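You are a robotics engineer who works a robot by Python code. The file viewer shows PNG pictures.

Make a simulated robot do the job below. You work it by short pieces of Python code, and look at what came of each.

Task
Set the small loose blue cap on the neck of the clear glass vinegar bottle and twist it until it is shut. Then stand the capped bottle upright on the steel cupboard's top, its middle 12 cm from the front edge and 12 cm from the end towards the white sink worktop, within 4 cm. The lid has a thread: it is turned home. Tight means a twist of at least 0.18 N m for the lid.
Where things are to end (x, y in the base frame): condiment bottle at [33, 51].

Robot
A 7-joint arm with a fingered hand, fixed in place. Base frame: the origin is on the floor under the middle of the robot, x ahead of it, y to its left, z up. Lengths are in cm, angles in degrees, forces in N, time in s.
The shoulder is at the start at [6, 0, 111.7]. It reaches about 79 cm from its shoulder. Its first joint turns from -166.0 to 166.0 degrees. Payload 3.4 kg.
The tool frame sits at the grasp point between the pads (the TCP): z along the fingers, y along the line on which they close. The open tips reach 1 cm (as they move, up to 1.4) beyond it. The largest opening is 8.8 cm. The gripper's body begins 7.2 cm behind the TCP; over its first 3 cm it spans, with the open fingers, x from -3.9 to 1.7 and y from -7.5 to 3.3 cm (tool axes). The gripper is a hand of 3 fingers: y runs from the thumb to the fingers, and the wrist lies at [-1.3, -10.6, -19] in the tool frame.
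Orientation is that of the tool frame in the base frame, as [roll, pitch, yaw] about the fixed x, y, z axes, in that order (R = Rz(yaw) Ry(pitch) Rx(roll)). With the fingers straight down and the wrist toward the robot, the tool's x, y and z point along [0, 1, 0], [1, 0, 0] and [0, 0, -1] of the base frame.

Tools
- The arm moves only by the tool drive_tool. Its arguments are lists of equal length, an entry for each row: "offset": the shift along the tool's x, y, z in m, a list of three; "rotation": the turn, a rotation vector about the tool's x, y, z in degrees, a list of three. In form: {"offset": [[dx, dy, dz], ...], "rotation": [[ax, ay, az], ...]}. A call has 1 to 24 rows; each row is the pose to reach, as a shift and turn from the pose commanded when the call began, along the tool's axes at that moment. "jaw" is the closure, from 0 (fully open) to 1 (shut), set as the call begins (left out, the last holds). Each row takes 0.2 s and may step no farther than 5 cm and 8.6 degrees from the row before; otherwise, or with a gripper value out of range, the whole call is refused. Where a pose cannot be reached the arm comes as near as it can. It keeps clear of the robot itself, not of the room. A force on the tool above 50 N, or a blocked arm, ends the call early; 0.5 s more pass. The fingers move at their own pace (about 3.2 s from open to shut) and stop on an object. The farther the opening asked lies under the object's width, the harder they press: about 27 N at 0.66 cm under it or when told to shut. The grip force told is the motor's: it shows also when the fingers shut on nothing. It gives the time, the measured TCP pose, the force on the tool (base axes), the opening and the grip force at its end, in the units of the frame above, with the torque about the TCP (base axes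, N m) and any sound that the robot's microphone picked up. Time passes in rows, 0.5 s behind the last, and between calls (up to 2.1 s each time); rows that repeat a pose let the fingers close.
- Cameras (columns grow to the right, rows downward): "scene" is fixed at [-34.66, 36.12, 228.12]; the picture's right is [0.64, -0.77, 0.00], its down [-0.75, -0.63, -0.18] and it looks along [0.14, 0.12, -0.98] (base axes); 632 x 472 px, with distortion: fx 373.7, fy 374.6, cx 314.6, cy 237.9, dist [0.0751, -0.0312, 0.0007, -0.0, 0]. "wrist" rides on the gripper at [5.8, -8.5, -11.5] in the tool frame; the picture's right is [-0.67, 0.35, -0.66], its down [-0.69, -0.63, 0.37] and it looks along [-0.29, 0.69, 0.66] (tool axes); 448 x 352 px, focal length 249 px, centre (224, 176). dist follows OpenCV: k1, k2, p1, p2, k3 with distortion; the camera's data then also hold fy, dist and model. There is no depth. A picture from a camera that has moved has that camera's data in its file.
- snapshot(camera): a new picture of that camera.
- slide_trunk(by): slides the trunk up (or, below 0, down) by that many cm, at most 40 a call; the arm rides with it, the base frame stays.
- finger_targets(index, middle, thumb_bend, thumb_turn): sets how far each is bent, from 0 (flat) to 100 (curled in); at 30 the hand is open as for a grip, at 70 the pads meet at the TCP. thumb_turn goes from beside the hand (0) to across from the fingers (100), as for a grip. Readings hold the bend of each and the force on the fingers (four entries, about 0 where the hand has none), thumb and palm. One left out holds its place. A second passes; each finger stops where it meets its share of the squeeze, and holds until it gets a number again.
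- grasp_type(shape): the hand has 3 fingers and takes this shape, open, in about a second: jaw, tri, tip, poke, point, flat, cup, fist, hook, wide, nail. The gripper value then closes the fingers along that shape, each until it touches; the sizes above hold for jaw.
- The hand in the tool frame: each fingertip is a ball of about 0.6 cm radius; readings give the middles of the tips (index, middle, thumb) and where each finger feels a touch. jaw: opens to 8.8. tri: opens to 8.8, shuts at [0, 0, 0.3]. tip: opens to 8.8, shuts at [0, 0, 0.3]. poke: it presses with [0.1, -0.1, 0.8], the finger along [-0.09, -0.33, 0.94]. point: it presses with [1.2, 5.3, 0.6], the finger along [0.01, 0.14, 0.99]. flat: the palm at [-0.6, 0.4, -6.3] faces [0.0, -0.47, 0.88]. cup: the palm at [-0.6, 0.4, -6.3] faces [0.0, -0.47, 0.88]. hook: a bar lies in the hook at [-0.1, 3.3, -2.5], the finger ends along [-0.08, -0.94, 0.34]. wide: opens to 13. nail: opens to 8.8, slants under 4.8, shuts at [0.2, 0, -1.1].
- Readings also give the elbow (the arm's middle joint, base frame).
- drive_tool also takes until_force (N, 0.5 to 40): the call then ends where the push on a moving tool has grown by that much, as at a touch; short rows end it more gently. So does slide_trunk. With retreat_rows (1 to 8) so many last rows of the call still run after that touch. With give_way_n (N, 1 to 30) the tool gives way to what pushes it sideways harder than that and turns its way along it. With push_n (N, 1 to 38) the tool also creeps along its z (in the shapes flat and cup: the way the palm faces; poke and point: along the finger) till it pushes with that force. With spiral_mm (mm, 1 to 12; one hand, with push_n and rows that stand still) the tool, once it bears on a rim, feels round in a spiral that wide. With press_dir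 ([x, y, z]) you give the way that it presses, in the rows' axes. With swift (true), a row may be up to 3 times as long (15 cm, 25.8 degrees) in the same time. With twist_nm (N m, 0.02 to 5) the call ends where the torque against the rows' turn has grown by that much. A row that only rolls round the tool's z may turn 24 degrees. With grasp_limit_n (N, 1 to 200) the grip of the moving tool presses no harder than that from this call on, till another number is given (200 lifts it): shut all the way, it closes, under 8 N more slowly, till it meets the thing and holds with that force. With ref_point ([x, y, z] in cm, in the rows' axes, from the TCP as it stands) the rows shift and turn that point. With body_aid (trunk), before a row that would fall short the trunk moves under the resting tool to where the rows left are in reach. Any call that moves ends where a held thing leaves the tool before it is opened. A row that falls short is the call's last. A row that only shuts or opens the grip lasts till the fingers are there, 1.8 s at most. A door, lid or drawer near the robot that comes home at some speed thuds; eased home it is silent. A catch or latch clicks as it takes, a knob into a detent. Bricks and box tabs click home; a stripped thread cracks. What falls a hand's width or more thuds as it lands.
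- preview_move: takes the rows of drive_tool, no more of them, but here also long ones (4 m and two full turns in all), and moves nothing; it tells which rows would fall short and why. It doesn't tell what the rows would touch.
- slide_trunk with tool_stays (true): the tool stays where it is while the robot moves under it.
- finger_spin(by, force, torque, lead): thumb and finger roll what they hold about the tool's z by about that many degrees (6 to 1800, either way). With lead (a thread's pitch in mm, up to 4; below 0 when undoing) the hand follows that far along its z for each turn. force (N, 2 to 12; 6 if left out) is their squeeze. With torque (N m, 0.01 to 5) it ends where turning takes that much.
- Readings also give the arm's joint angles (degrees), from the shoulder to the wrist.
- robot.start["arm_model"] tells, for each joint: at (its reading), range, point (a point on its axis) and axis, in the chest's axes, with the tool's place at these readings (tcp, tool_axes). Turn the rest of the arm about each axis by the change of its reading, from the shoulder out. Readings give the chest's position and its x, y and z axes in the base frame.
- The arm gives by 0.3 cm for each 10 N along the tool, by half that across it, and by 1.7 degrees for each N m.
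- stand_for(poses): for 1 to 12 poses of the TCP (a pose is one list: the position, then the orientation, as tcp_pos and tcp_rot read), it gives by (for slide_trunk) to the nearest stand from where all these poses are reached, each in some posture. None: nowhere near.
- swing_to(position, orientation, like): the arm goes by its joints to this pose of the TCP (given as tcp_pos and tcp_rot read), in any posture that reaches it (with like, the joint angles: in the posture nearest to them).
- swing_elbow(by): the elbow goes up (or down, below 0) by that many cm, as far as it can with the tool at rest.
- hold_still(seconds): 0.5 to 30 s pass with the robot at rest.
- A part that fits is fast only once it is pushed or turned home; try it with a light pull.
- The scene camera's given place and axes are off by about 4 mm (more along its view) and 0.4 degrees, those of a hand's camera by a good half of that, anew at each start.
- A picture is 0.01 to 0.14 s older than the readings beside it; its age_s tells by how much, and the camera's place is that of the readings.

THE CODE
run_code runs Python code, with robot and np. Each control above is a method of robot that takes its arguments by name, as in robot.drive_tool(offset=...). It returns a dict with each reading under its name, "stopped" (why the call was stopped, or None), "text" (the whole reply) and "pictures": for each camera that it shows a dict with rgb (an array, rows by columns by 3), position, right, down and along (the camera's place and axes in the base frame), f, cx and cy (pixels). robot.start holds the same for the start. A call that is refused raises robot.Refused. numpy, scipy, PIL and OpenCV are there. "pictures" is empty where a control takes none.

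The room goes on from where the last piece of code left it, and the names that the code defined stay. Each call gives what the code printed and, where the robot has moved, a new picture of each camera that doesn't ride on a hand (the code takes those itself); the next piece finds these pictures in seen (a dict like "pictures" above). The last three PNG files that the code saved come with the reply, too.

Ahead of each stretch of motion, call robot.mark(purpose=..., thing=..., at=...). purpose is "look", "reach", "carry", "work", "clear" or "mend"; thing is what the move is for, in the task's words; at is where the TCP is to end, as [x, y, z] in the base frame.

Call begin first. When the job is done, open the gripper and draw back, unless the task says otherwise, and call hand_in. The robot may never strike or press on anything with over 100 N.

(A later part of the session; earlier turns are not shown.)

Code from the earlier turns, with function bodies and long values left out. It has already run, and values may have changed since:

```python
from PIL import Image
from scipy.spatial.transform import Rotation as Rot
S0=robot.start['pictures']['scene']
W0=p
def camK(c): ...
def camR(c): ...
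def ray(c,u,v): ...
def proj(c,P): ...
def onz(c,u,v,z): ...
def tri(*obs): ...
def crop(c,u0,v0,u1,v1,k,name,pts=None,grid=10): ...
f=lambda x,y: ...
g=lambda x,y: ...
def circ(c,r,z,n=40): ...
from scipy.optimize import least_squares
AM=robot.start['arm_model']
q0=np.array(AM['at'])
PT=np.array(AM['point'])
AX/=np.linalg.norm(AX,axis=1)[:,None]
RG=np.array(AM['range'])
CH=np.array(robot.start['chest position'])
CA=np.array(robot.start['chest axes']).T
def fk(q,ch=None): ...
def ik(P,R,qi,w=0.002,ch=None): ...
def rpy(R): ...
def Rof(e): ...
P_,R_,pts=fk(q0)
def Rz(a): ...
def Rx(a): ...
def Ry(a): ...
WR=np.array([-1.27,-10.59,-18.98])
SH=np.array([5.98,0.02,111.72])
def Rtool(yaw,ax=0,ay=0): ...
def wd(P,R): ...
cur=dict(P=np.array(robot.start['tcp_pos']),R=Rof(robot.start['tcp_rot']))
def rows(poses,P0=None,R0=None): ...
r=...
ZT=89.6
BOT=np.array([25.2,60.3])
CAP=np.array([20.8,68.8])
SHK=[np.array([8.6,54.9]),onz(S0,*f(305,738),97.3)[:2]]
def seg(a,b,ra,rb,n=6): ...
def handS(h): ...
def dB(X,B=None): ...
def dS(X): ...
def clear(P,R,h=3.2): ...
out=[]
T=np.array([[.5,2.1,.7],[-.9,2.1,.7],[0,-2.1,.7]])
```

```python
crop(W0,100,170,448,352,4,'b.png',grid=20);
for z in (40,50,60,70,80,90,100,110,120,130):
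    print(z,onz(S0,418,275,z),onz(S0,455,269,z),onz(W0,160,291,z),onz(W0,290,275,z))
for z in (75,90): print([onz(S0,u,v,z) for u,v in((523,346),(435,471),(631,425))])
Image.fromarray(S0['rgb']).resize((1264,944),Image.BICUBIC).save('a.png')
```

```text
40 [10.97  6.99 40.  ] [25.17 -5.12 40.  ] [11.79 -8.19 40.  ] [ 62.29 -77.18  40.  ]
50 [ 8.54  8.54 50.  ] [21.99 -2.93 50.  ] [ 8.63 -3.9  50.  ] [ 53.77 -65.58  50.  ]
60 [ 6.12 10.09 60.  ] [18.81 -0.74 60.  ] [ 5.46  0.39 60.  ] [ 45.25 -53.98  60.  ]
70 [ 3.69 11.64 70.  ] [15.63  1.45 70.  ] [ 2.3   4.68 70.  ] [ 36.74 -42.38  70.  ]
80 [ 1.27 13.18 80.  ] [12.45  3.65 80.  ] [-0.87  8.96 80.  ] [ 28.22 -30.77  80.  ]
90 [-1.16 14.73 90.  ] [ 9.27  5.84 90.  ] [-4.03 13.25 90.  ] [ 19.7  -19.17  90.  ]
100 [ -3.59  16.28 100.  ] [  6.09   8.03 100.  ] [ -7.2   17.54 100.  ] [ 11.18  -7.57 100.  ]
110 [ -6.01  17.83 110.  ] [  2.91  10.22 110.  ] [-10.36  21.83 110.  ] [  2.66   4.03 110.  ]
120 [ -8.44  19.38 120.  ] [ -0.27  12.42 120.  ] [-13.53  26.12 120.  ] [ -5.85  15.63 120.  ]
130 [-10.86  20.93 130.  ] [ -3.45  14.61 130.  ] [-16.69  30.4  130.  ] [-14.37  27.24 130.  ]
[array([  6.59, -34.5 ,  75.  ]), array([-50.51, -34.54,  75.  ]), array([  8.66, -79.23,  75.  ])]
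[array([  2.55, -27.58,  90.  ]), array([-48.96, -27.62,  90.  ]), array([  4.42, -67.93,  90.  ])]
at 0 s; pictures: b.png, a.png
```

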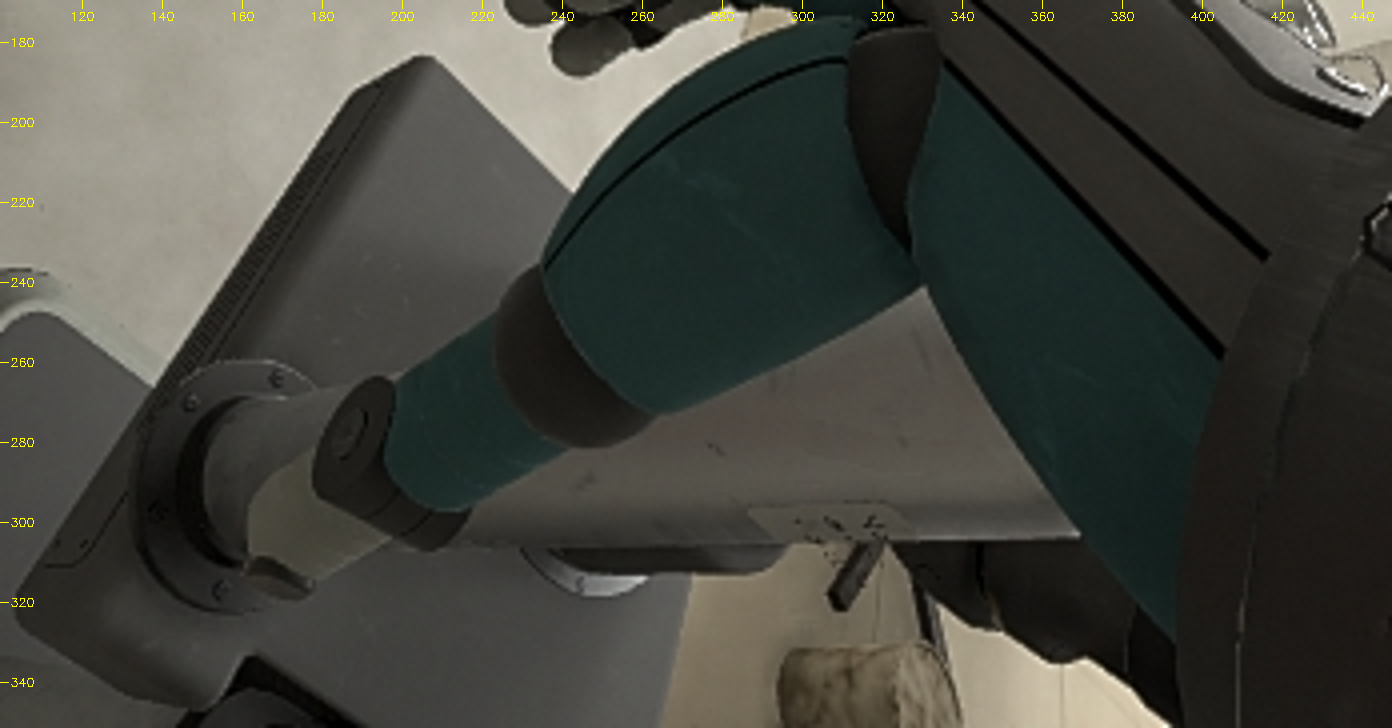

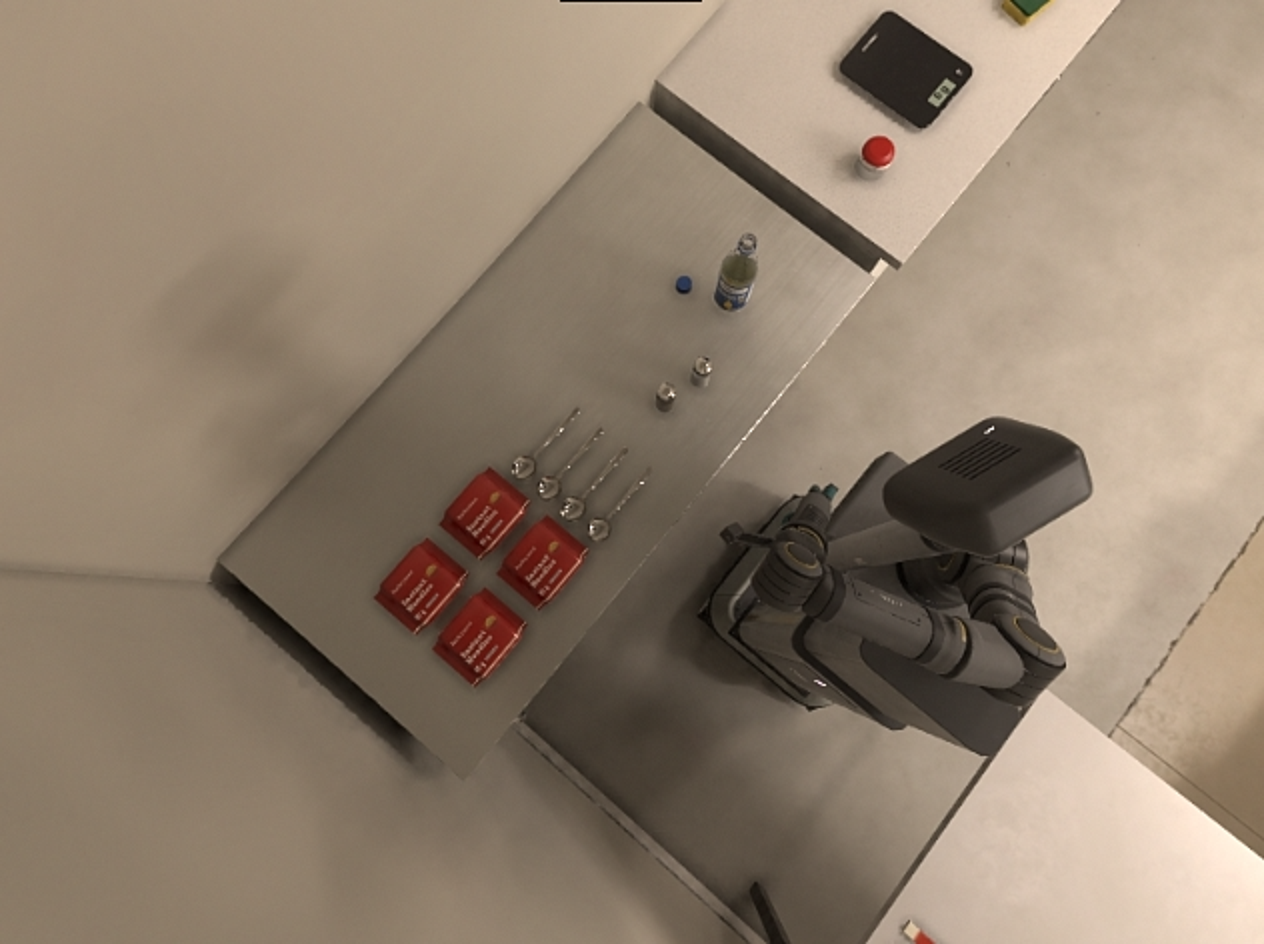

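```python
from scipy.interpolate import CubicSpline, PchipInterpolator
for z in (105,110,115,120,125): print(z,[onz(S0,u,v,z) for u,v in((430,322),(433,334),(492,377),(523,345))])
def path(wps,step=4.0,dstep=7.0,ease=True):
    # wps rows: x,y,z,yaw,ax,ay -> smooth dense list of poses
    w=np.array(wps,float)
    d=np.maximum(np.linalg.norm(np.diff(w[:,:3],axis=0),axis=1)/step,np.linalg.norm(np.diff(w[:,3:],axis=0),axis=1)/dstep)
    t=np.r_[0,np.cumsum(d)]
    sp=CubicSpline(t,w,bc_type='natural') if len(w)>2 else PchipInterpolator(t,w)
    tt=np.linspace(0,t[-1],600); X=sp(tt)
    dd=np.maximum(np.linalg.norm(np.diff(X[:,:3],axis=0),axis=1)/step,np.linalg.norm(np.diff(X[:,3:],axis=0),axis=1)/dstep)
    L=np.r_[0,np.cumsum(dd)]
    n=int(np.ceil(L[-1]+(1 if ease else 0))); n=max(n,2)
    v=np.ones(n)
    if ease: v[0]=v[-1]=.5
    s_=np.cumsum(v)/v.sum()*L[-1]
    X=sp(np.interp(s_,L,tt))
    return [(x[:3],Rtool(*x[3:])) for x in X]
def sim(poses,q):
    Q=[]
    for P,R in poses:
        q,e=ik(P,R,q); Q.append(np.r_[q,e,fk(q)[2][3]])
    return np.array(Q)
st=[*cur['P'],90.1,0,0]
for name,wps in dict(
  A=[st,[-13,14,127,90,0,0],[-9,-4,131,90,0,0],[10,-7,131,90,0,0],[27,4,128,105,0,0],[28,28,124,135,-5,0],[18,48,120,150,-10,0]],
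  B=[st,[-13,14,127,85,0,0],[-7,0,129,80,0,0],[10,-3,129,85,0,0],[25,8,127,110,0,0],[25,30,124,140,-5,0],[18,48,120,150,-10,0]],
  C=[st,[-15,14,130,80,0,0],[-10,-8,135,70,0,0],[12,-14,135,80,0,0],[32,0,130,105,0,0],[32,28,125,135,-5,0],[18,48,120,150,-10,0]]).items():
    ps=path(wps,step=7,dstep=12,ease=False)
    print(name,len(ps),robot.preview_move(**rows(ps))['text'])
    if name=='A': print(sim(path(wps),q0))
```

```text
105 [array([-14.27,   5.23, 105.  ]), array([-16.63,   2.34, 105.  ]), array([-15.21, -18.69, 105.  ]), array([ -1.25, -20.5 , 105.  ])]
110 [array([-15.1 ,   6.49, 110.  ]), array([-17.36,   3.71, 110.  ]), array([-16.  , -16.46, 110.  ]), array([ -2.6, -18.2, 110. ])]
115 [array([-15.93,   7.74, 115.  ]), array([-18.09,   5.08, 115.  ]), array([-16.79, -14.24, 115.  ]), array([ -3.96, -15.9 , 115.  ])]
120 [array([-16.76,   9.  , 120.  ]), array([-18.82,   6.46, 120.  ]), array([-17.58, -12.01, 120.  ]), array([ -5.32, -13.6 , 120.  ])]
125 [array([-17.59,  10.25, 125.  ]), array([-19.56,   7.83, 125.  ]), array([-18.37,  -9.79, 125.  ]), array([ -6.67, -11.3 , 125.  ])]
A 18 would fall short: row 1, 2, 3, 4, 5, 6, 7, 8, 9, 10, 11, 12, 13, 14, 15, 16, 17, 18 (row 1: joint 6 at its end (1 is at the shoulder); short by 1.6 cm and 1.0 degrees; another posture of the arm reaches the last pose; with body_aid the robot looks for a place from which the rows are in reach)
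fingertips at the last pose, as now bent (base frame): [[20.1, 52.4, 120.9], [21.4, 51.8, 120.8], [15.7, 43.7, 119.3]]
[[ -27.45  -37.07   76.41   84.79   -0.71  111.58   98.25    0.     -8.92
    -3.97  132.98]
 [ -36.22  -39.03   70.24   86.16   -0.    115.     99.12    0.35   -8.44
    -6.54  132.67]
 [ -48.52  -40.89   62.87   90.19   -0.    115.    101.48    1.8    -6.82
    -9.85  132.42]
 [ -60.16  -42.98   56.68   93.74   -0.    115.    104.46    3.37   -4.66
   -12.76  132.05]
 [ -71.72  -44.79   51.51   96.93   -0.    115.    108.63    5.02   -1.86
   -15.13  131.7 ]
 [ -84.9   -45.16   46.99   99.82    0.    115.    115.82    6.75    1.98
   -16.51  131.73]
 [-111.41  -37.99   39.33  102.61    0.    115.    137.49    8.48    9.04
   -13.76  133.87]
 [-160.66  -29.07   15.74  104.46    3.19  115.    172.      9.62   14.89
    -4.1   136.08]
 [-160.98  -34.38   17.66  107.04    7.71  115.    172.     10.82   16.99
    -4.89  135.05]
 [-163.69  -40.38   17.04  110.66   10.87  115.    172.     12.26   19.49
    -4.99  133.67]
 [-164.    -46.96   17.2   114.47   13.1   115.    172.     13.89   21.84
    -5.59  131.88]
 [-164.    -53.35   16.92  118.02   14.03  115.    172.     15.75   23.9
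    -6.17  129.88]
 [-164.    -59.33   16.13  121.14   13.57  115.    172.     17.8    25.63
    -6.62  127.82]
 [-164.    -64.87   14.89  123.79   11.57  115.    172.     19.98   27.04
    -6.95  125.77]
 [-164.    -70.     13.18  126.04    7.6   115.    171.76   22.22   28.18
    -7.17  123.75]
 [ -72.81  -70.78   -4.85  111.62  -42.89  115.     40.13    0.     -0.69
   -22.48  123.5 ]
 [ -76.1   -68.27   -9.56  112.98  -44.87  109.43   39.93    0.      1.01
   -22.38  124.49]
 [ -79.7   -65.28  -14.07  113.79  -46.33  103.75   39.65    0.      2.8
   -22.04  125.62]
 [ -83.63  -61.95  -18.21  114.2   -47.25   98.05   39.3     0.      4.65
   -21.42  126.83]
 [ -87.82  -58.41  -21.79  114.36  -47.65   92.42   38.93    0.      6.45
   -20.53  128.06]
 [ -92.13  -54.76  -24.83  114.34  -47.63   86.94   38.57    0.      8.13
   -19.39  129.27]
 [ -96.47  -50.99  -27.53  114.13  -47.36   81.6    38.22    0.      9.6
   -18.02  130.46]
 [-100.79  -47.05  -30.07  113.67  -46.89   76.38   37.87    0.     10.84
   -16.41  131.63]
 [-105.08  -42.85  -32.56  112.94  -46.19   71.25   37.54    0.     11.8
   -14.57  132.77]
 [-109.29  -38.33  -35.09  111.89  -45.21   66.21   37.24    0.     12.43
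   -12.51  133.88]
 [-113.4   -33.41  -37.66  110.52  -43.85   61.29   37.01    0.     12.68
   -10.24  134.95]
 [-117.32  -28.    -40.25  108.82  -41.94   56.52   36.85    0.     12.48
    -7.79  135.94]
 [-120.99  -22.02  -42.87  106.71  -39.23   51.93   36.54    0.     11.79
    -5.17  136.8 ]
 [-124.22  -15.34  -45.5   104.09  -35.23   47.53   35.65    0.     10.56
    -2.4   137.47]
 [-126.3    -7.8   -47.66  100.86  -29.22   43.39   33.55    0.      8.75
     0.5   137.83]
 [-125.88    0.31  -47.86   96.89  -21.31   39.94   30.11    0.      6.6
     3.48  137.75]
 [-125.      4.3   -47.28   94.58  -17.26   38.65   28.28    0.      5.58
     4.95  137.51]]
B 16 would fall short: row 1, 2, 3, 4, 5, 6, 7, 8, 9, 10, 11, 12, 13, 14, 15, 16 (row 1: joint 6 at its end (1 is at the shoulder); short by 2.3 cm and 2.0 degrees; another posture of the arm reaches the last pose; with body_aid the robot looks for a place from which the rows are in reach)
fingertips at the last pose, as now bent (base frame): [[20.1, 52.4, 120.9], [21.4, 51.8, 120.8], [15.7, 43.7, 119.3]]
C 21 would fall short: row 1, 2, 3, 4, 5, 6, 7, 8, 9, 10, 11, 12, 13, 14, 15, 16, 17, 18, 19, 20, 21 (row 1: joint 6 at its end (1 is at the shoulder); short by 3.3 cm and 3.0 degrees; another posture of the arm reaches the last pose; with body_aid the robot looks for a place from which the rows are in reach)
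fingertips at the last pose, as now bent (base frame): [[20.1, 52.4, 120.9], [21.4, 51.8, 120.8], [15.7, 43.7, 119.3]]
at 0 s; pictures: scene
```

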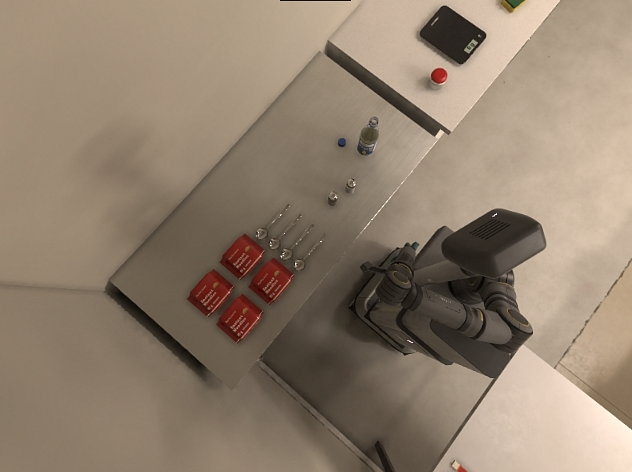

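```python
def fkall(Q):
    Q=np.atleast_2d(Q);n=len(Q)
    R=np.tile(np.eye(3),(n,1,1));t=np.zeros((n,3));pts=[]
    for i in range(7):
        pts.append(R@PT[i]+t)
        Ri=Rot.from_rotvec(np.outer(np.radians(Q[:,i]-q0[i]),AX[i])).as_matrix()
        t=np.einsum('nij,nj->ni',R,PT[i]-Ri@PT[i])+t; R=R@Ri
    P=R@np.array(AM['tcp'])+t; Rt=R@np.array(AM['tool_axes']).T
    return P@CA.T+CH, CA@Rt, np.stack(pts,1)@CA.T+CH
HS=handS(5)[::2]; HS=np.r_[HS,[np.r_[WR,5.5]]]
def box(X,lo,hi):
    d=np.maximum(np.array(lo)-X,X-np.array(hi)); return np.linalg.norm(np.maximum(d,0),axis=-1)+np.minimum(d.max(-1),0)
def cyl(X,c,r,z0,z1):
    a=np.linalg.norm(X[...,:2]-np.array(c),axis=-1)-r; b=np.maximum(z0-X[...,2],X[...,2]-z1)
    return np.hypot(np.maximum(a,0),np.maximum(b,0))+np.minimum(np.maximum(a,b),0)
def selfd(Q):
    P,R,pp=fkall(Q)
    X=np.einsum('nij,kj->nki',R,HS[:,:3])+P[:,None]; rad=HS[:,3]
    tt=np.linspace(0,1,6)[None,:,None]
    X=np.concatenate([X,pp[:,3:4]*(1-tt)+pp[:,5:6]*tt],1); rad=np.r_[rad,np.full(6,4.3)]
    d=np.stack([cyl(X,(-2.5,14),3.2,80,145),cyl(X,(0,15.5),10.5,143,158),box(X,(-22,-11,0),(-8,11,124)),cyl(X,(6,0),7,0,118),dB(X.reshape(-1,3)).reshape(X.shape[:2])],-1)-rad[None,:,None]
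    return d.min(1),P,R
print(selfd(q0)[0])
Pv,Rv=np.array([17,50,119.]),Rtool(160,-8,-8)
qg,e=ik(Pv,Rv,np.array([-65,35,15,70,0,60,0.]));print(qg,e,selfd(qg)[0])
def traj(x,n=40):
    K=np.r_[[q0],x.reshape(-1,7),[qg]]
    return CubicSpline(np.linspace(0,1,len(K)),K,bc_type='natural')(np.linspace(0,1,n))
def cost(x):
    Q=traj(x); d,P,R=selfd(Q)
    dr=np.degrees(Rot.from_matrix(R[1:]@R[:-1].transpose(0,2,1)).as_rotvec())
    return np.r_[(np.diff(Q,axis=0)*[1,1,1,1,.6,.6,.6]).ravel()*.3,np.diff(P,axis=0).ravel()*.6,dr.ravel()*.3,np.maximum(4-d,0).ravel()*4,np.maximum(Q-RG[:,1]+8,0).ravel(),np.maximum(RG[:,0]+8-Q,0).ravel(),np.maximum(45-Q[:,3],0)]
x0=np.array([[-50,-50,55,75,0,80,80],[-75,-55,10,70,-10,60,40],[-75,-35,-35,85,-20,60,20],[-70,5,-20,85,-10,60,10]],float).ravel()
r=least_squares(cost,x0,max_nfev=60); Q=traj(r.x,24); d,P,R=selfd(Q)
print(r.cost); print(np.c_[Q,P,d.min(1)].round(0).astype(int))
print(np.linalg.norm(np.diff(P,axis=0),axis=1).sum())
print(robot.preview_move(**rows(list(zip(P[1:],R[1:]))))['text'])
```

```text
[[ 4.86  2.71  4.78 12.91 43.96]]
[-71.47   8.68  12.01  88.98 -26.05  41.8   23.6 ] 0.0018958756835991365 [[ 3.34  1.8  15.98 14.66 10.08]]
356.4875320439179
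[[-24 -36  79  85  -1 109  97  -9  26 123   3]
 [-28 -38  77  77  -7 105  93 -12  27 127   4]
 [-32 -39  76  70 -12 101  88 -16  27 133   4]
 [-36 -40  73  63 -17  96  84 -18  26 139   4]
 [-40 -41  68  57 -19  91  79 -20  24 145   4]
 [-44 -40  61  52 -20  85  73 -19  22 152   4]
 [-47 -39  52  48 -19  79  67 -17  20 158   4]
 [-50 -37  41  46 -16  73  61 -12  19 163   4]
 [-52 -35  29  45 -11  68  54  -6  18 167   5]
 [-53 -33  18  47  -5  64  47   1  18 169   5]
 [-53 -32   7  51   2  62  39   9  19 168   4]
 [-53 -30  -3  56   9  62  30  16  19 164   3]
 [-52 -28 -11  62  16  63  22  23  20 160   5]
 [-50 -24 -17  67  22  64  14  29  21 155   5]
 [-49 -17 -21  70  27  64   7  33  23 149   5]
 [-48  -8 -22  70  30  63   1  38  27 144   4]
 [-48   3 -20  67  31  61  -3  41  32 138   4]
 [-48  13 -17  65  29  58  -5  43  37 132   4]
 [-50  20 -13  63  25  55  -6  43  41 126   5]
 [-52  24  -8  64  18  52  -3  40  45 121   6]
 [-56  24  -4  68   9  49   1  36  47 118   5]
 [-61  20   2  74  -1  47   8  31  49 117   4]
 [-66  15   7  81 -13  44  15  24  50 118   3]
 [-71   9  12  89 -26  42  24  17  50 119   2]]
164.2946251294842
would fall short: row 7, 8, 9, 10, 11, 12, 13, 14, 15, 16, 17, 18, 19, 20, 21, 22, 23 (row 7: the arm would meet the robot's body; short by 7.4 cm and 7.0 degrees; another posture of the arm reaches the last pose; with body_aid the robot looks for a place from which the rows are in reach)
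fingertips at the last pose, as now bent (base frame): [[18.4, 54.7, 119.7], [19.7, 54.3, 119.8], [15.5, 45.3, 118.4]]
at 0 s; pictures: scene
```

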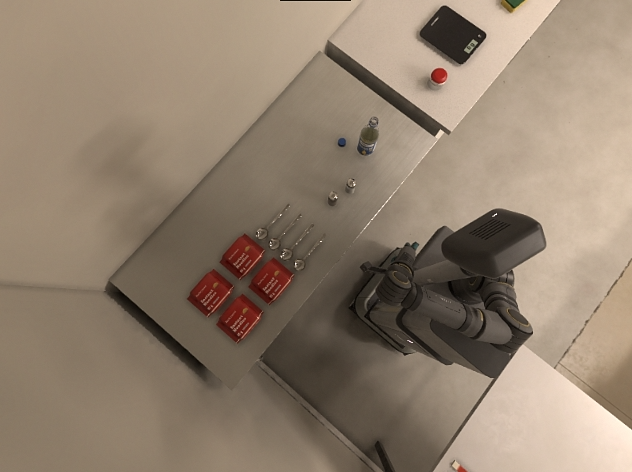

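```python
HD=dict(c=(-2.5,14),r=13,z0=143,z1=166)
def selfd(Q):
    P,R,pp=fkall(Q)
    X=np.einsum('nij,kj->nki',R,HS[:,:3])+P[:,None]; rad=HS[:,3]
    tt=np.linspace(0,1,6)[None,:,None]
    X=np.concatenate([X,pp[:,3:4]*(1-tt)+pp[:,5:6]*tt],1); rad=np.r_[rad,np.full(6,4.3)]
    d=np.stack([cyl(X,(-2.5,14),3.2,80,145),cyl(X,HD['c'],HD['r'],HD['z0'],HD['z1']),box(X,(-22,-11,0),(-8,11,124)),cyl(X,(6,0),7,0,118),dB(X.reshape(-1,3)).reshape(X.shape[:2])],-1)-rad[None,:,None]
    return d.min(1),P,R
Pv,Rv=np.array([22,50,120.]),Rtool(160,-8,-8)
qg,e=ik(Pv,Rv,np.array([-50,30,35,80,-20,50,20.]));print(qg,e)
sol={}
xi=r.x
for hr,hz in ((11,162),(13,165),(15,168)):
    HD.update(r=hr,z1=hz,z0=146)
    r=least_squares(cost,xi,max_nfev=60); xi=r.x; Q=traj(r.x,24); d,P,R=selfd(Q); sol[hr]=r.x
    print(r.cost); print(np.c_[Q,P,d.min(1)].round(0).astype(int)[::2])
    print(np.linalg.norm(np.diff(P,axis=0),axis=1).sum())
    print(robot.preview_move(**rows(list(zip(P[1:],R[1:]))))['text'])
```

```text
[-46.96  12.48  33.08  84.33 -26.68  42.92  17.2 ] 0.0004925437350674032
258.63894088499114
[[-24 -36  79  85  -1 109  97  -9  26 123   4]
 [-35 -39  77  70 -14 101  90 -17  26 133   4]
 [-45 -41  70  57 -21  90  81 -22  22 145   4]
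 [-51 -43  53  49 -16  75  69 -22  17 158   4]
 [-54 -42  30  45   0  60  54 -15  13 169   4]
 [-53 -35   6  46  20  56  36   0  14 173   4]
 [-51 -23 -12  51  38  62  17  16  21 167   4]
 [-48 -11 -19  57  47  68   3  27  27 157   4]
 [-45  -3 -13  62  43  65  -6  32  34 148   4]
 [-45   2   0  67  29  58  -7  32  40 139   4]
 [-45   7  14  74   9  51   0  29  45 130   4]
 [-46  11  27  81 -15  45  11  25  49 123   5]]
152.53931129680382
would fall short: row 19, 20, 21, 22, 23 (row 19: joint 1 at its end (1 is at the shoulder); short by 1.1 cm and 2.0 degrees; another posture of the arm reaches the last pose; with body_aid the robot looks for a place from which the rows are in reach)
fingertips at the last pose, as now bent (base frame): [[23.4, 54.7, 120.7], [24.7, 54.3, 120.8], [20.5, 45.3, 119.4]]
354.22413169737104
[[-24 -36  79  85  -1 109  97  -9  26 123   2]
 [-39 -39  81  71 -23 100  93 -18  25 134   4]
 [-52 -40  77  59 -38  88  87 -25  19 147   4]
 [-60 -41  61  50 -39  71  78 -24  12 161   4]
 [-64 -41  36  45 -27  55  68 -15   8 172   4]
 [-66 -39  10  46 -10  48  57   0   7 177   4]
 [-67 -36 -11  54   6  51  46  16  12 172   4]
 [-66 -29 -24  66  18  53  32  27  19 162   5]
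 [-62 -21 -26  81  26  47  16  34  27 149   4]
 [-58 -11 -18  91  24  39   4  37  34 135   4]
 [-53  -1  -1  93  10  37   3  33  41 125   4]
 [-49   8  21  88 -13  40  12  26  47 120   5]]
173.03041066601298
would fall short: row 21, 22, 23 (row 21: joint 1 at its end (1 is at the shoulder); short by 0.7 cm and 1.0 degrees; another posture of the arm reaches the last pose; with body_aid the robot looks for a place from which the rows are in reach)
fingertips at the last pose, as now bent (base frame): [[23.4, 54.7, 120.7], [24.7, 54.3, 120.8], [20.5, 45.3, 119.4]]
315.0688387196866
[[-24 -36  79  85  -1 109  97  -9  26 123   2]
 [-47 -39  82  84 -19 106 100 -17  21 126   4]
 [-67 -45  81  83 -32 105  97 -22  12 131   4]
 [-79 -57  71  78 -36 106  85 -21   2 137   5]
 [-84 -70  50  75 -32 108  64 -13  -6 142   4]
 [-83 -77  23  77 -26 105  44  -1  -7 145   4]
 [-78 -72  -4  85 -20  94  27  13  -2 145   7]
 [-73 -61 -22  98 -14  78  16  25   6 140   4]
 [-69 -45 -25 110  -8  56  11  30  17 133   4]
 [-64 -28 -15 115  -5  39  10  31  28 126   4]
 [-58 -12   2 109 -10  34  12  29  38 121   4]
 [-51   5  22  94 -20  39  15  24  46 119   4]]
141.06308488343902
would fall short: row 22 (row 22: joint 1 at its end (1 is at the shoulder); short by 2.3 cm and 3.0 degrees; another posture of the arm reaches the last pose; with body_aid the robot looks for a place from which the rows are in reach)
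fingertips at the last pose, as now bent (base frame): [[23.4, 54.7, 120.7], [24.7, 54.3, 120.8], [20.5, 45.3, 119.4]]
at 0 s; pictures: scene
```

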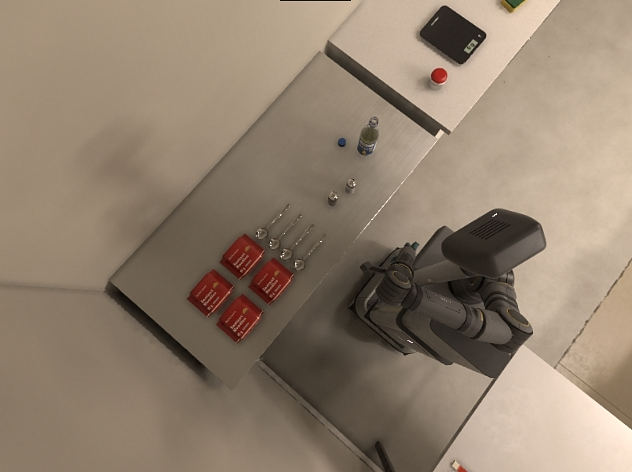

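```python
def resample(P,R,step=4.6,dstep=8.0,n=None):
    RR=Rot.from_matrix(R)
    dd=np.maximum(np.linalg.norm(np.diff(P,axis=0),axis=1)/step,np.degrees((RR[1:]*RR[:-1].inv()).magnitude())/dstep)
    L=np.r_[0,np.cumsum(dd)]
    n=n or int(np.ceil(L[-1]+1)); v=np.ones(n); v[0]=v[-1]=.5
    idx=np.clip(np.searchsorted(L,np.cumsum(v)/v.sum()*L[-1]-1e-9),0,len(P)-1)
    return [(P[i],R[i]) for i in idx],L
Q=traj(sol[15],2000); P,R,pp=fkall(Q)
_,L=resample(P,R,4.85,8.4); k=np.searchsorted(L,22.9); print(L[-1],k,Q[k],P[k])
leg1,_=resample(P[:k],R[:k],4.85,8.4); print(len(leg1)); print(robot.preview_move(**rows(leg1))['text'])
print('elbow',pp[:k:100,3].round(0).tolist())
# wrist camera in the tool frame
R0_=Rof(robot.start['tcp_rot']); CP=R0_.T@(W0['position']-np.array(robot.start['tcp_pos'])); CR=camR(W0)@R0_
print(CP,CR)
def vcam(P,R):
    M=CR@R.T; return dict(position=P+R@CP,right=M[0],down=M[1],along=M[2],f=248.9,cx=224,cy=176)
NECK=np.r_[BOT,111.5]
for w in ([22,48,120,160,-8,-8],[20,48,118,150,-10,-5],[18,50,117,150,-10,-5],[17,52,116,150,-12,-5],[16,58,113,150,-12,-5],[17,64,105,150,-14,-5],[20,68,96,150,-14,-5]):
    Pq,Rq=np.array(w[:3],float),Rtool(*w[3:]); c=vcam(Pq,Rq); q,e=ik(Pq,Rq,np.array([-40,40,50,80,-30,50,20.]))
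    print(w,proj(c,[NECK,np.r_[CAP,91],np.r_[BOT,ZT]]).round().tolist(),q.round(),selfd(q)[0].round(1),np.round(clear(Pq,Rq),1))
```

```text
31.872578194955754 1323 [-70.27 -51.7  -25.78 105.7   -9.8   64.56  12.47] [ 28.53  13.01 135.64]
24
every row is in reach
fingertips at the last pose, as now bent (base frame): [[32.3, 15.9, 137.2], [33.2, 15.0, 136.6], [24.7, 10.2, 134.3]]
elbow [[-9.0, -3.0, 133.0], [-8.0, -7.0, 133.0], [-7.0, -10.0, 132.0], [-5.0, -14.0, 131.0], [-3.0, -17.0, 130.0], [-1.0, -20.0, 127.0], [-0.0, -22.0, 125.0], [1.0, -23.0, 122.0], [1.0, -24.0, 121.0], [2.0, -24.0, 121.0], [2.0, -24.0, 122.0], [1.0, -23.0, 124.0], [1.0, -21.0, 127.0], [1.0, -19.0, 130.0]]
[  5.88  -8.37 -11.7 ] [[-0.67  0.35 -0.66]
 [-0.69 -0.63  0.37]
 [-0.28  0.7   0.66]]
[22, 48, 120, 160, -8, -8] [[180.0, 157.0], [83.0, 153.0], [86.0, 210.0]] [-30.   9.  49.  90. -27.  42.  17.] [[ 6.6  4.6 18.1 14.8 10.4]] [10.8 24.8]
[20, 48, 118, 150, -10, -5] [[190.0, 150.0], [80.0, 156.0], [95.0, 214.0]] [-37.   7.  46.  96. -38.  41.  40.] [[ 5.   4.4 17.3 15.   9.4]] [10.  21.9]
[18, 50, 117, 150, -10, -5] [[210.0, 167.0], [93.0, 168.0], [108.0, 227.0]] [-43.  12.  46.  93. -47.  44.  48.] [[ 5.3  5.  17.7 14.4  8.3]] [ 8.9 19.7]
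[17, 52, 116, 150, -12, -5] [[221.0, 184.0], [96.0, 183.0], [112.0, 244.0]] [-48.  16.  44.  91. -55.  44.  55.] [[ 5.5  5.7 17.7 14.   7.1]] [ 7.6 17.8]
[16, 58, 113, 150, -12, -5] [[261.0, 228.0], [108.0, 213.0], [126.0, 281.0]] [-61.  31.  37.  77. -63.  48.  59.] [[ 6.8  9.1 17.6 12.8  4.6]] [ 4.9 14.1]
[17, 64, 105, 150, -14, -5] [[376.0, 270.0], [130.0, 239.0], [155.0, 329.0]] [-71.  48.  27.  64. -71.  42.  64.] [[ 7.9 14.7 17.5 12.7  5. ]] [4.3 9. ]
[20, 68, 96, 150, -14, -5] [[723.0, 312.0], [166.0, 243.0], [205.0, 376.0]] [-76.  67.  18.  43. -66.  36.  60.] [[ 9.7 23.  19.1 14.   2. ]] [1.9 6.4]
at 0 s; pictures: scene
```

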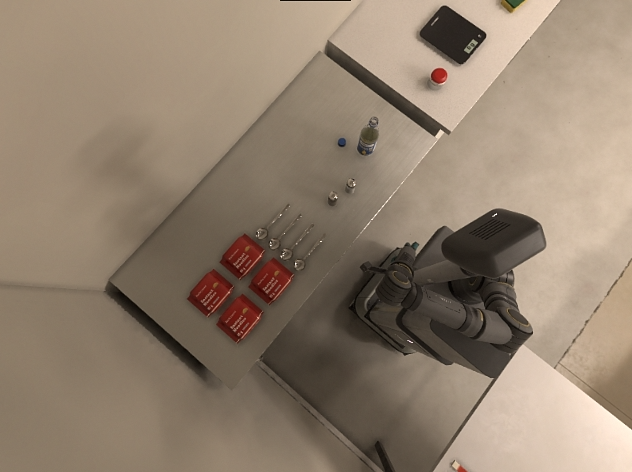

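```python
def show(r,keys=('stopped','time','tcp_pos','tcp_rot','contact_force','moment','gripper_width','grasp_force','joint angles','elbow','chest position')):
    print({k:r.get(k) for k in keys})
def drive(poses,**kw):
    r=robot.drive_tool(**rows(poses),**kw)
    if r['stopped'] is None and 'push_n' not in kw and 'give_way_n' not in kw: cur.update(P=np.array(poses[-1][0],float),R=poses[-1][1])
    else: cur.update(P=np.array(r['tcp_pos']),R=Rof(r['tcp_rot']))
    globals()['last']=r
    return r
def snap(c='wrist'): return robot.snapshot(camera=c)['pictures'][c]
robot.mark(purpose='reach',thing='small blue cap',at=[20.8,68.8,91.5])
r=drive(leg1); print(r['text']); print(cur['P'],rpy(cur['R']), r['pictures'].keys())
W1=snap(); crop(W1,0,0,448,352,2,'b.png',grid=50);
```

```text
time: 6.2
tcp_pos: [28.85, 12.69, 135.96]
tcp_rot: [161.7, -22.2, 131.3]
contact_force: [-0.8, -0.2, 0.1]
moment: [0.01, -0.02, 0.02]
gripper_width: 8.75
grasp_force: 0.2
shape: jaw
bend: [30.0, 30.0, 30.0, 97.0]
finger forces: [0.0, 0.1, 0.0, 0.0, 0.0, 0.0]
fingertips: [[0.53, 4.9, 0.16], [-0.84, 5.03, 0.35], [0.01, -4.92, 0.08]]
joint angles: [-117.9, -70.9, -20.6, 104.8, -56.4, 86.4, 44.9]
elbow: [18.03, -20.09, 123.36]
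joints allow a turn about the tool's z of: [100.0, -120.0]
trunk travel left (down, up): [-59.0, 0.0]
chest position: [-0.04, -0.02, 111.57]
chest axes: [[1.0, 0.0, 0.0005], [0.0, 1.0, -0.0002], [-0.0005, 0.0002, 1.0]]
[ 28.51  12.94 135.68] [162.1  -22.04 130.87] dict_keys([])
at 6 s; pictures: scene, b.png
```

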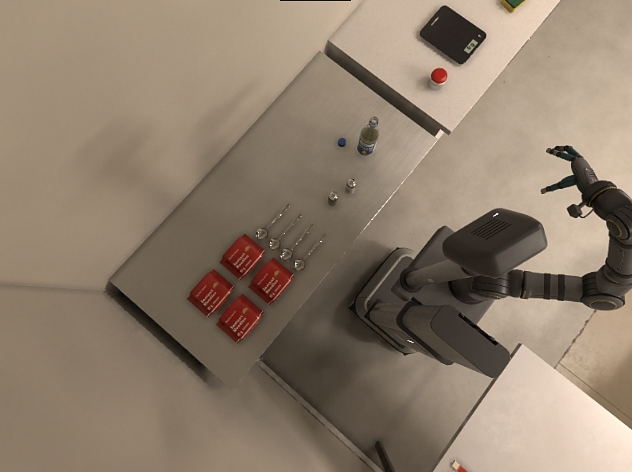

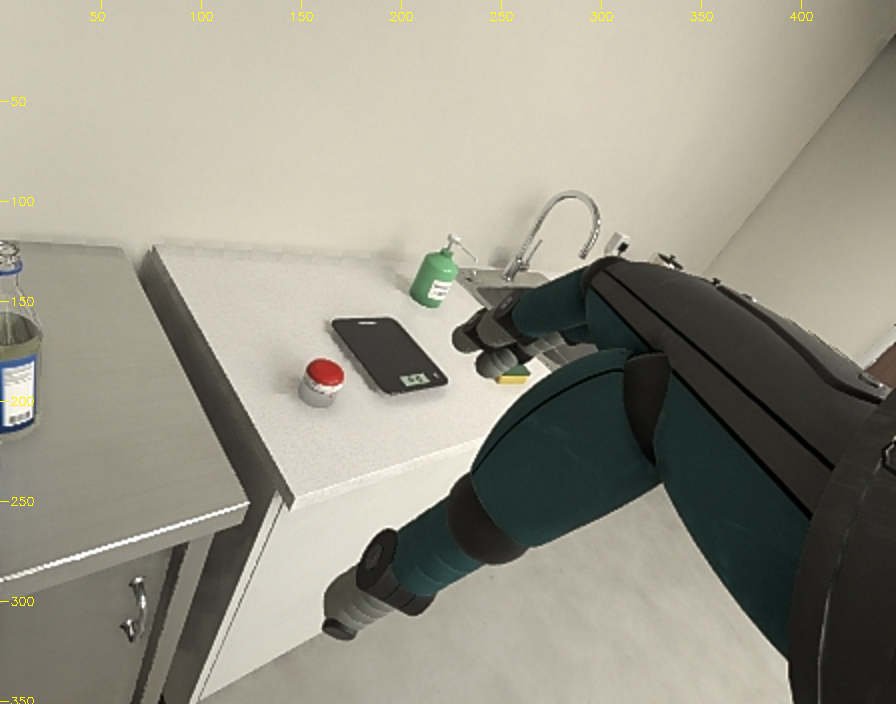

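```python
print(tri((W0,181,74.5),(W1,123.5,251)), tri((S0,373.7,120),(W1,4,121)))
qc=np.array(last['joint angles'])
Pv,Rv=np.array([19,49,117.5]),Rtool(150,-10,-5)
qg,e=ik(Pv,Rv,np.array([-25,20,65,94,-50,45,48.]));print(qg,e)
Q=qc+np.linspace(0,1,11)[:,None]*(qg-qc); d,P,R=selfd(Q); print(np.c_[P,d])
```

```text
(array([44.89, 40.22, 90.29]), [np.float64(0.01), np.float64(0.01)]) (array([ 24.51,  60.37, 113.5 ]), [np.float64(0.29), np.float64(0.29)])
[-24.56  14.51  65.38  94.25 -51.4   45.87  48.99] 0.00010198750187881066
[[ 28.79  12.69 135.96  16.12   4.26  23.34  13.07  50.25]
 [ 25.24  13.47 140.46  10.41  -1.89  19.22  12.64  52.33]
 [ 21.42  16.28 143.2    4.83  -5.63  15.45  12.55  52.07]
 [ 18.14  20.76 143.93   1.22 -11.93  12.53  12.78  49.49]
 [ 15.93  26.25 142.65  -0.38 -10.3   11.07  13.3   44.89]
 [ 14.95  31.97 139.57  -3.48  -7.74  11.24  14.05  38.75]
 [ 15.05  37.22 135.14  -4.65  -4.62  12.04  14.93  31.72]
 [ 15.84  41.57 129.98  -2.29  -0.94  13.19  15.48  24.52]
 [ 16.9   44.87 124.83  -0.18   3.15  14.71  15.54  17.89]
 [ 17.95  47.26 120.44   3.46   4.27  16.5   15.13  12.51]
 [ 19.    49.   117.5    6.95   5.23  19.01  14.33   8.78]]
at 6 s; pictures: none, as the robot has not moved
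```

```python
HD.update(r=11,z0=146,z1=163,c=(-1.5,14.5))
out=[]
for w in ([19,49,117.5,150,-10,-5],[23,48,117.5,155,-10,-5],[27,46,117.5,160,-10,-5],[30,44,118,165,-10,-5],[33,42,118,170,-10,-5],[30,40,116,170,-10,-5],[26,44,114,165,-12,-5],[22,47,113,160,-12,-5]):
    Pv,Rv=np.array(w[:3],float),Rtool(*w[3:])
    for q1,q3 in ((-20,50),(-40,20),(-60,0),(-80,-20),(-100,-45)):
        qg,e=ik(Pv,Rv,np.array([q1,15,q3,94,-10,45,10.]))
        Q=qc+np.linspace(0,1,21)[:,None]*(qg-qc); d,P,R=selfd(Q)
        print(w,qg.round(),d.min(0).round(1),P[10].round(),proj(vcam(Pv,Rv),[NECK]).round())
```

```text
[19, 49, 117.5, 150, -10, -5] [-38.  10.  48.  94. -43.  43.  45.] [ -2.8 -11.2  11.9  12.5   8.8] [ 16.  31. 140.] [[200. 159.]]
[19, 49, 117.5, 150, -10, -5] [-58.   8.  26.  94. -37.  40.  41.] [-0.1 -9.5 13.5 12.5  8.8] [ 18.  31. 139.] [[200. 159.]]
[19, 49, 117.5, 150, -10, -5] [-75.   7.   6.  94. -33.  39.  38.] [ 2.1 -6.4 15.1 12.5  8.8] [ 19.  31. 138.] [[200. 159.]]
[19, 49, 117.5, 150, -10, -5] [-94.   7. -15.  94. -28.  38.  35.] [ 2.5 -3.1 15.1 12.5  8.8] [ 21.  32. 136.] [[200. 159.]]
[19, 49, 117.5, 150, -10, -5] [-117.    9.  -39.   94.  -21.   37.   31.] [ 1.3  0.6 14.  12.5  8.8] [ 21.  33. 132.] [[200. 159.]]
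[23, 48, 117.5, 155, -10, -5] [-30.   9.  48.  95. -31.  36.  26.] [ -1.9 -11.1  11.2  12.5   8.5] [ 17.  31. 139.] [[180. 142.]]
[23, 48, 117.5, 155, -10, -5] [-50.   7.  25.  95. -24.  34.  22.] [ 1.1 -8.3 12.9 12.5  8.5] [ 18.  31. 139.] [[180. 142.]]
[23, 48, 117.5, 155, -10, -5] [-68.   6.   5.  95. -19.  34.  19.] [ 3.6 -5.1 14.6 12.5  8.5] [ 20.  31. 137.] [[180. 142.]]
[23, 48, 117.5, 155, -10, -5] [-87.   6. -15.  95. -15.  33.  16.] [ 4.3 -1.7 15.8 12.5  8.5] [ 21.  31. 135.] [[180. 142.]]
[23, 48, 117.5, 155, -10, -5] [-108.    8.  -38.   95.   -8.   33.   11.] [ 3.4  1.3 15.  12.5  8.5] [ 22.  33. 132.] [[180. 142.]]
[27, 46, 117.5, 160, -10, -5] [-18.   8.  51.  97. -13.  32.   2.] [ -1.2 -10.8  10.2  12.5  10.2] [ 17.  31. 137.] [[161. 115.]]
[27, 46, 117.5, 160, -10, -5] [-41.   6.  25.  97.  -5.  31.  -3.] [ 2.3 -7.3 12.2 12.5 10.2] [ 18.  30. 137.] [[161. 115.]]
[27, 46, 117.5, 160, -10, -5] [-60.   5.   4.  97.  -1.  31.  -7.] [ 4.9 -3.8 14.  12.5 10.2] [ 20.  30. 136.] [[161. 115.]]
[27, 46, 117.5, 160, -10, -5] [-79.   5. -16.  97.   3.  31.  -9.] [ 5.9 -1.5 15.8 12.5 10.2] [ 21.  31. 134.] [[161. 115.]]
[27, 46, 117.5, 160, -10, -5] [-99.   6. -37.  97.   9.  31. -13.] [ 5.1  1.  15.9 12.5 10.2] [ 21.  32. 132.] [[161. 115.]]
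[30, 44, 118, 165, -10, -5] [ -6.   8.  55.  96.   3.  33. -20.] [ -1.1 -10.8   9.5  12.5  12.6] [ 17.  31. 136.] [[150.  95.]]
[30, 44, 118, 165, -10, -5] [-34.   5.  24.  96.  12.  33. -26.] [ 2.6 -6.4 11.7 12.5 12.7] [ 18.  29. 136.] [[150.  95.]]
[30, 44, 118, 165, -10, -5] [-54.   5.   3.  96.  16.  34. -29.] [ 4.9 -2.8 13.5 12.5 12.7] [ 19.  29. 135.] [[150.  95.]]
[30, 44, 118, 165, -10, -5] [-73.   5. -17.  96.  20.  34. -31.] [ 6.7 -1.4 15.4 12.5 12.7] [ 20.  30. 134.] [[150.  95.]]
[30, 44, 118, 165, -10, -5] [-92.   6. -38.  96.  24.  35. -34.] [ 5.9  1.  16.4 12.5 12.7] [ 21.  30. 131.] [[150.  95.]]
[33, 42, 118, 170, -10, -5] [ 13.  17.  73.  94.  -1.  36. -28.] [ -2.5 -10.9   9.   12.6  13.2] [ 18.  32. 134.] [[146.  74.]]
[33, 42, 118, 170, -10, -5] [-27.   7.  25.  94.  24.  38. -45.] [ 2.6 -5.7 11.3 12.5 15.2] [ 18.  29. 135.] [[146.  74.]]
[33, 42, 118, 170, -10, -5] [-47.   6.   3.  94.  29.  39. -48.] [ 5.  -2.5 13.1 12.5 15.2] [ 19.  28. 134.] [[146.  74.]]
[33, 42, 118, 170, -10, -5] [-66.   7. -17.  94.  33.  40. -50.] [ 7.3 -1.1 14.9 12.5 15.2] [ 20.  29. 133.] [[146.  74.]]
[33, 42, 118, 170, -10, -5] [-84.   8. -38.  94.  37.  41. -53.] [ 6.3  1.1 16.7 12.5 15.2] [ 21.  29. 131.] [[146.  74.]]
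[30, 40, 116, 170, -10, -5] [-12.  -1.  39. 106.  32.  34. -50.] [ 0.4 -8.1  9.2 12.5 14.9] [ 16.  28. 133.] [[182.  77.]]
[30, 40, 116, 170, -10, -5] [-37.  -1.  15. 106.  32.  34. -50.] [ 3.1 -4.1 11.5 12.5 14.9] [ 18.  28. 133.] [[182.  77.]]
[30, 40, 116, 170, -10, -5] [-57.  -1.  -5. 106.  31.  34. -50.] [ 5.5 -1.2 13.5 12.5 14.9] [ 19.  28. 132.] [[182.  77.]]
[30, 40, 116, 170, -10, -5] [-77.  -1. -25. 106.  31.  34. -49.] [ 7.9  0.2 15.6 12.5 14.9] [ 20.  29. 131.] [[182.  77.]]
[30, 40, 116, 170, -10, -5] [-100.   -1.  -48.  106.   30.   34.  -49.] [ 8.4  2.5 17.  12.5 14.9] [ 21.  30. 128.] [[182.  77.]]
[26, 44, 114, 165, -12, -5] [-14.   1.  49. 109.  12.  22. -23.] [-0.9 -9.2  9.4 12.5 10. ] [ 15.  31. 134.] [[199. 103.]]
[26, 44, 114, 165, -12, -5] [-40.   1.  23. 109.  14.  22. -25.] [ 2.2 -6.5 11.7 12.5 10. ] [ 17.  31. 134.] [[199. 103.]]
[26, 44, 114, 165, -12, -5] [-60.   1.   2. 109.  15.  22. -26.] [ 4.4 -3.3 13.7 12.5 10. ] [ 18.  31. 133.] [[199. 103.]]
[26, 44, 114, 165, -12, -5] [-80.   1. -18. 109.  16.  22. -26.] [ 6.5 -0.7 15.8 12.5 10. ] [ 19.  31. 131.] [[199. 103.]]
[26, 44, 114, 165, -12, -5] [-102.    1.  -40.  109.   17.   22.  -27.] [ 6.3  1.3 16.4 12.5 10. ] [ 19.  32. 129.] [[199. 103.]]
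[22, 47, 113, 160, -12, -5] [-26.   6.  48. 107. -28.  22.  23.] [-1.8 -9.1 10.7 12.5  7. ] [ 17.  32. 137.] [[221. 130.]]
[22, 47, 113, 160, -12, -5] [-48.   4.  25. 107. -21.  21.  18.] [ 1.3 -8.1 12.6 12.5  7. ] [ 18.  32. 136.] [[221. 130.]]
[22, 47, 113, 160, -12, -5] [-67.   4.   5. 107. -17.  21.  15.] [ 3.7 -5.  14.4 12.5  7. ] [ 19.  32. 135.] [[221. 130.]]
[22, 47, 113, 160, -12, -5] [-86.   4. -15. 107. -14.  20.  12.] [ 4.5 -1.9 16.  12.5  7. ] [ 20.  33. 133.] [[221. 130.]]
[22, 47, 113, 160, -12, -5] [-108.    5.  -37.  107.   -8.   20.    7.] [ 3.9  1.  15.4 12.5  7. ] [ 20.  34. 130.] [[221. 130.]]
at 6 s; pictures: none, as the robot has not moved
```

```python
def par(R):
    r_=least_squares(lambda x:Rot.from_matrix(Rtool(*x)@R.T).as_rotvec(),[rpy(R)[2]%360,0,0]); return r_.x
def here(): return [*cur['P'],*par(cur['R'])]
print(np.array(here()))
tail=[[19,49,117.5,150,-10,-5],[16,58,113,150,-12,-5],[17,64,105,150,-14,-5],[20.8,68.8,92,150,-14,-5]]
for mid in ([[33,25,126,145,-12,10],[29,38,120,155,-10,0]],[[26,22,122,145,-12,10],[23,35,117,150,-10,0]],[[25,18,115,145,-12,10],[21,30,110,150,-10,0]],[[22,16,122,140,-12,10],[18,26,112,150,-10,0],[17,38,113,150,-10,0]],[[27,25,128,145,-20,10],[22,38,122,150,-20,0]]):
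    ps=path([here()]+mid+tail,step=5,dstep=9,ease=False)
    print(mid,len(ps),robot.preview_move(**rows(ps))['text'].split('\n')[0], [p_[0].round().tolist() for p_ in ps[5:12]])
```

```text
[ 28.51  12.94 135.68 123.96 -16.55  23.05]
[[33, 25, 126, 145, -12, 10], [29, 38, 120, 155, -10, 0]] 17 every row is in reach [[30.0, 36.0, 121.0], [28.0, 40.0, 120.0], [24.0, 43.0, 119.0], [21.0, 46.0, 118.0], [18.0, 50.0, 117.0], [17.0, 54.0, 115.0], [16.0, 58.0, 113.0]]
[[26, 22, 122, 145, -12, 10], [23, 35, 117, 150, -10, 0]] 17 every row is in reach [[24.0, 32.0, 117.0], [22.0, 37.0, 117.0], [21.0, 42.0, 117.0], [20.0, 46.0, 118.0], [18.0, 51.0, 117.0], [17.0, 55.0, 115.0], [16.0, 59.0, 113.0]]
[[25, 18, 115, 145, -12, 10], [21, 30, 110, 150, -10, 0]] 19 would fall short: row 6 (row 6: joint 4 at its end (1 is at the shoulder); short by 3.6 cm and 3.0 degrees; another posture of the arm reaches the last pose; with body_aid the robot looks for a place from which the rows are in reach) [[23.0, 23.0, 111.0], [21.0, 28.0, 110.0], [21.0, 33.0, 111.0], [20.0, 37.0, 113.0], [20.0, 41.0, 115.0], [20.0, 46.0, 117.0], [19.0, 50.0, 117.0]]
[[22, 16, 122, 140, -12, 10], [18, 26, 112, 150, -10, 0], [17, 38, 113, 150, -10, 0]] 19 would fall short: row 6 (row 6: joint 4 at its end (1 is at the shoulder); short by 3.7 cm and 3.0 degrees; another posture of the arm reaches the last pose; with body_aid the robot looks for a place from which the rows are in reach) [[18.0, 24.0, 113.0], [17.0, 29.0, 111.0], [17.0, 33.0, 112.0], [17.0, 38.0, 113.0], [18.0, 42.0, 115.0], [19.0, 46.0, 117.0], [19.0, 51.0, 117.0]]
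[[27, 25, 128, 145, -20, 10], [22, 38, 122, 150, -20, 0]] 16 every row is in reach [[22.0, 37.0, 122.0], [21.0, 41.0, 121.0], [20.0, 46.0, 119.0], [19.0, 50.0, 117.0], [17.0, 54.0, 115.0], [16.0, 58.0, 113.0], [16.0, 61.0, 109.0]]
at 6 s; pictures: scene
```

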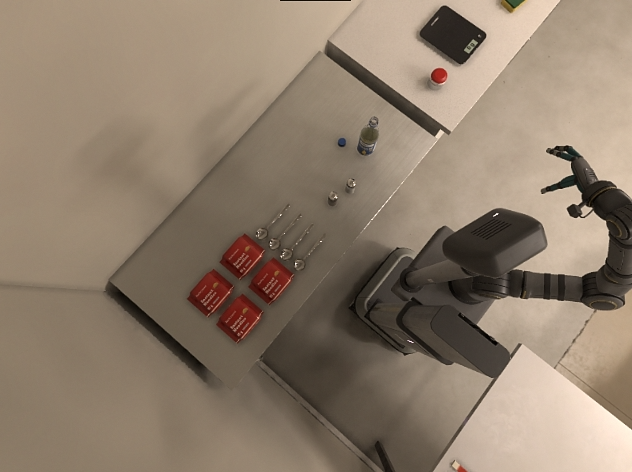

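```python
ps=path([here(),[27,25,128,145,-20,10],[22.5,38,121.5,150,-19,0],[20,47.5,117.5,150,-12,-5]],step=4.6,dstep=8)
ps2=path([[20,47.5,117.5,150,-12,-5]]+tail[1:],step=4.6,dstep=8)
t=robot.preview_move(**rows(ps+ps2))['text']; print(len(ps),t)
if t.startswith('every'):
    r=drive(ps); show(r)
    W2=snap(); crop(W2,0,0,448,352,2,'b.png',grid=50);
```

```text
10 every row is in reach
fingertips at the last pose, as now bent (base frame): [[22.9, 73.2, 93.2], [24.2, 72.6, 93.3], [18.5, 64.6, 91.0]]
{'stopped': None, 'time': 9.8, 'tcp_pos': [19.81, 47.38, 117.72], 'tcp_rot': [168.0, 4.8, 148.9], 'contact_force': [0.0, -0.2, 0.4], 'moment': [0.01, 0.02, 0.01], 'gripper_width': 8.75, 'grasp_force': 0.1, 'joint angles': [-151.0, 9.1, -77.4, 100.0, -15.1, 32.6, 25.7], 'elbow': [3.53, 5.55, 137.31], 'chest position': [-0.05, 0.12, 111.68]}
at 10 s; pictures: scene, b.png
```

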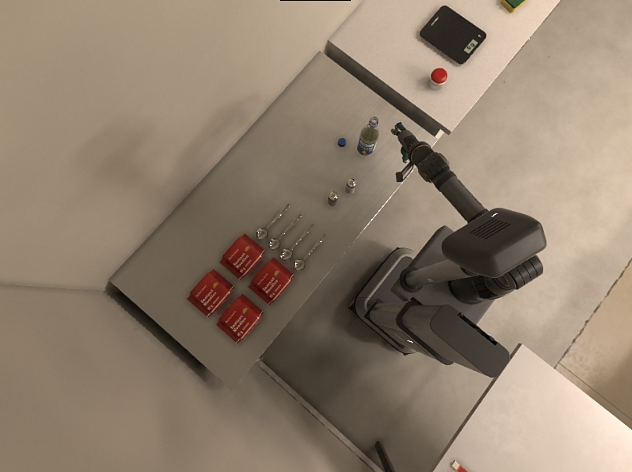

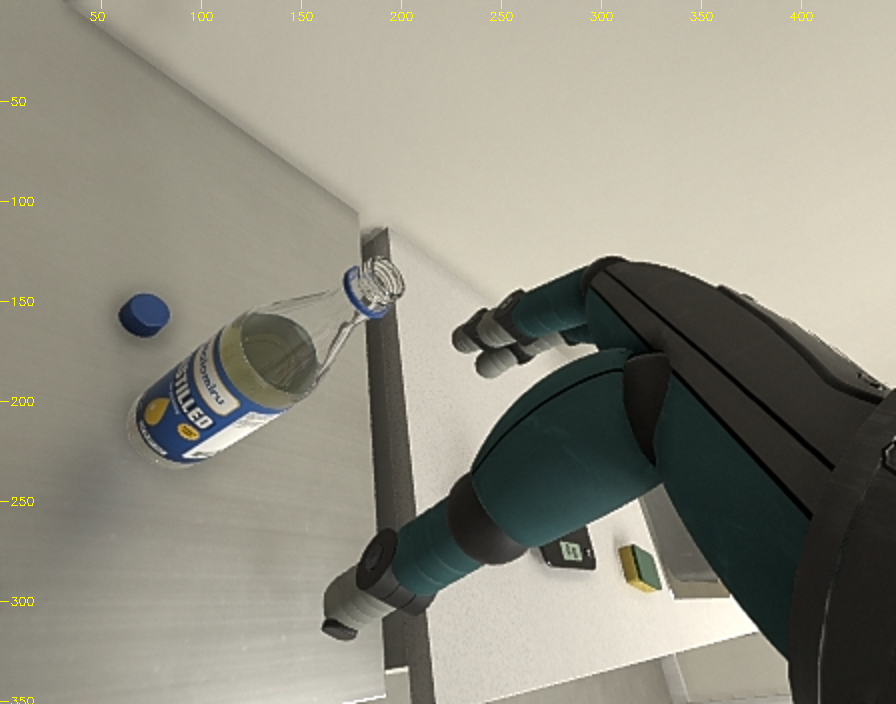

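```python
def avg(cam='wrist',n=6):
    L=[snap(cam) for _ in range(n)]; c=dict(L[-1]); c['rgb']=np.mean([l['rgb'] for l in L],0).round().astype(np.uint8); return c
W2b=snap(); print(W2['position'],W2b['position'],W2['along'],W2b['along'], np.abs(W2['rgb'].astype(float)-W2b['rgb']).mean())
print(robot.snapshot(camera='wrist').keys())
W2=W2b
crop(W2,160,115,215,170,16,'a.png',grid=5); crop(W2,50,135,95,180,20,'b.png',grid=5); crop(W1,0,110,30,145,24,'c.png',grid=5);
```

```text
[  8.66  41.56 126.82] [  8.66  41.56 126.82] [ 0.7   0.53 -0.48] [ 0.7   0.53 -0.48] 0.9449637276785714
dict_keys(['stopped', 'text', 'taken', 'pictures'])
at 10 s; pictures: a.png, b.png, c.png
```

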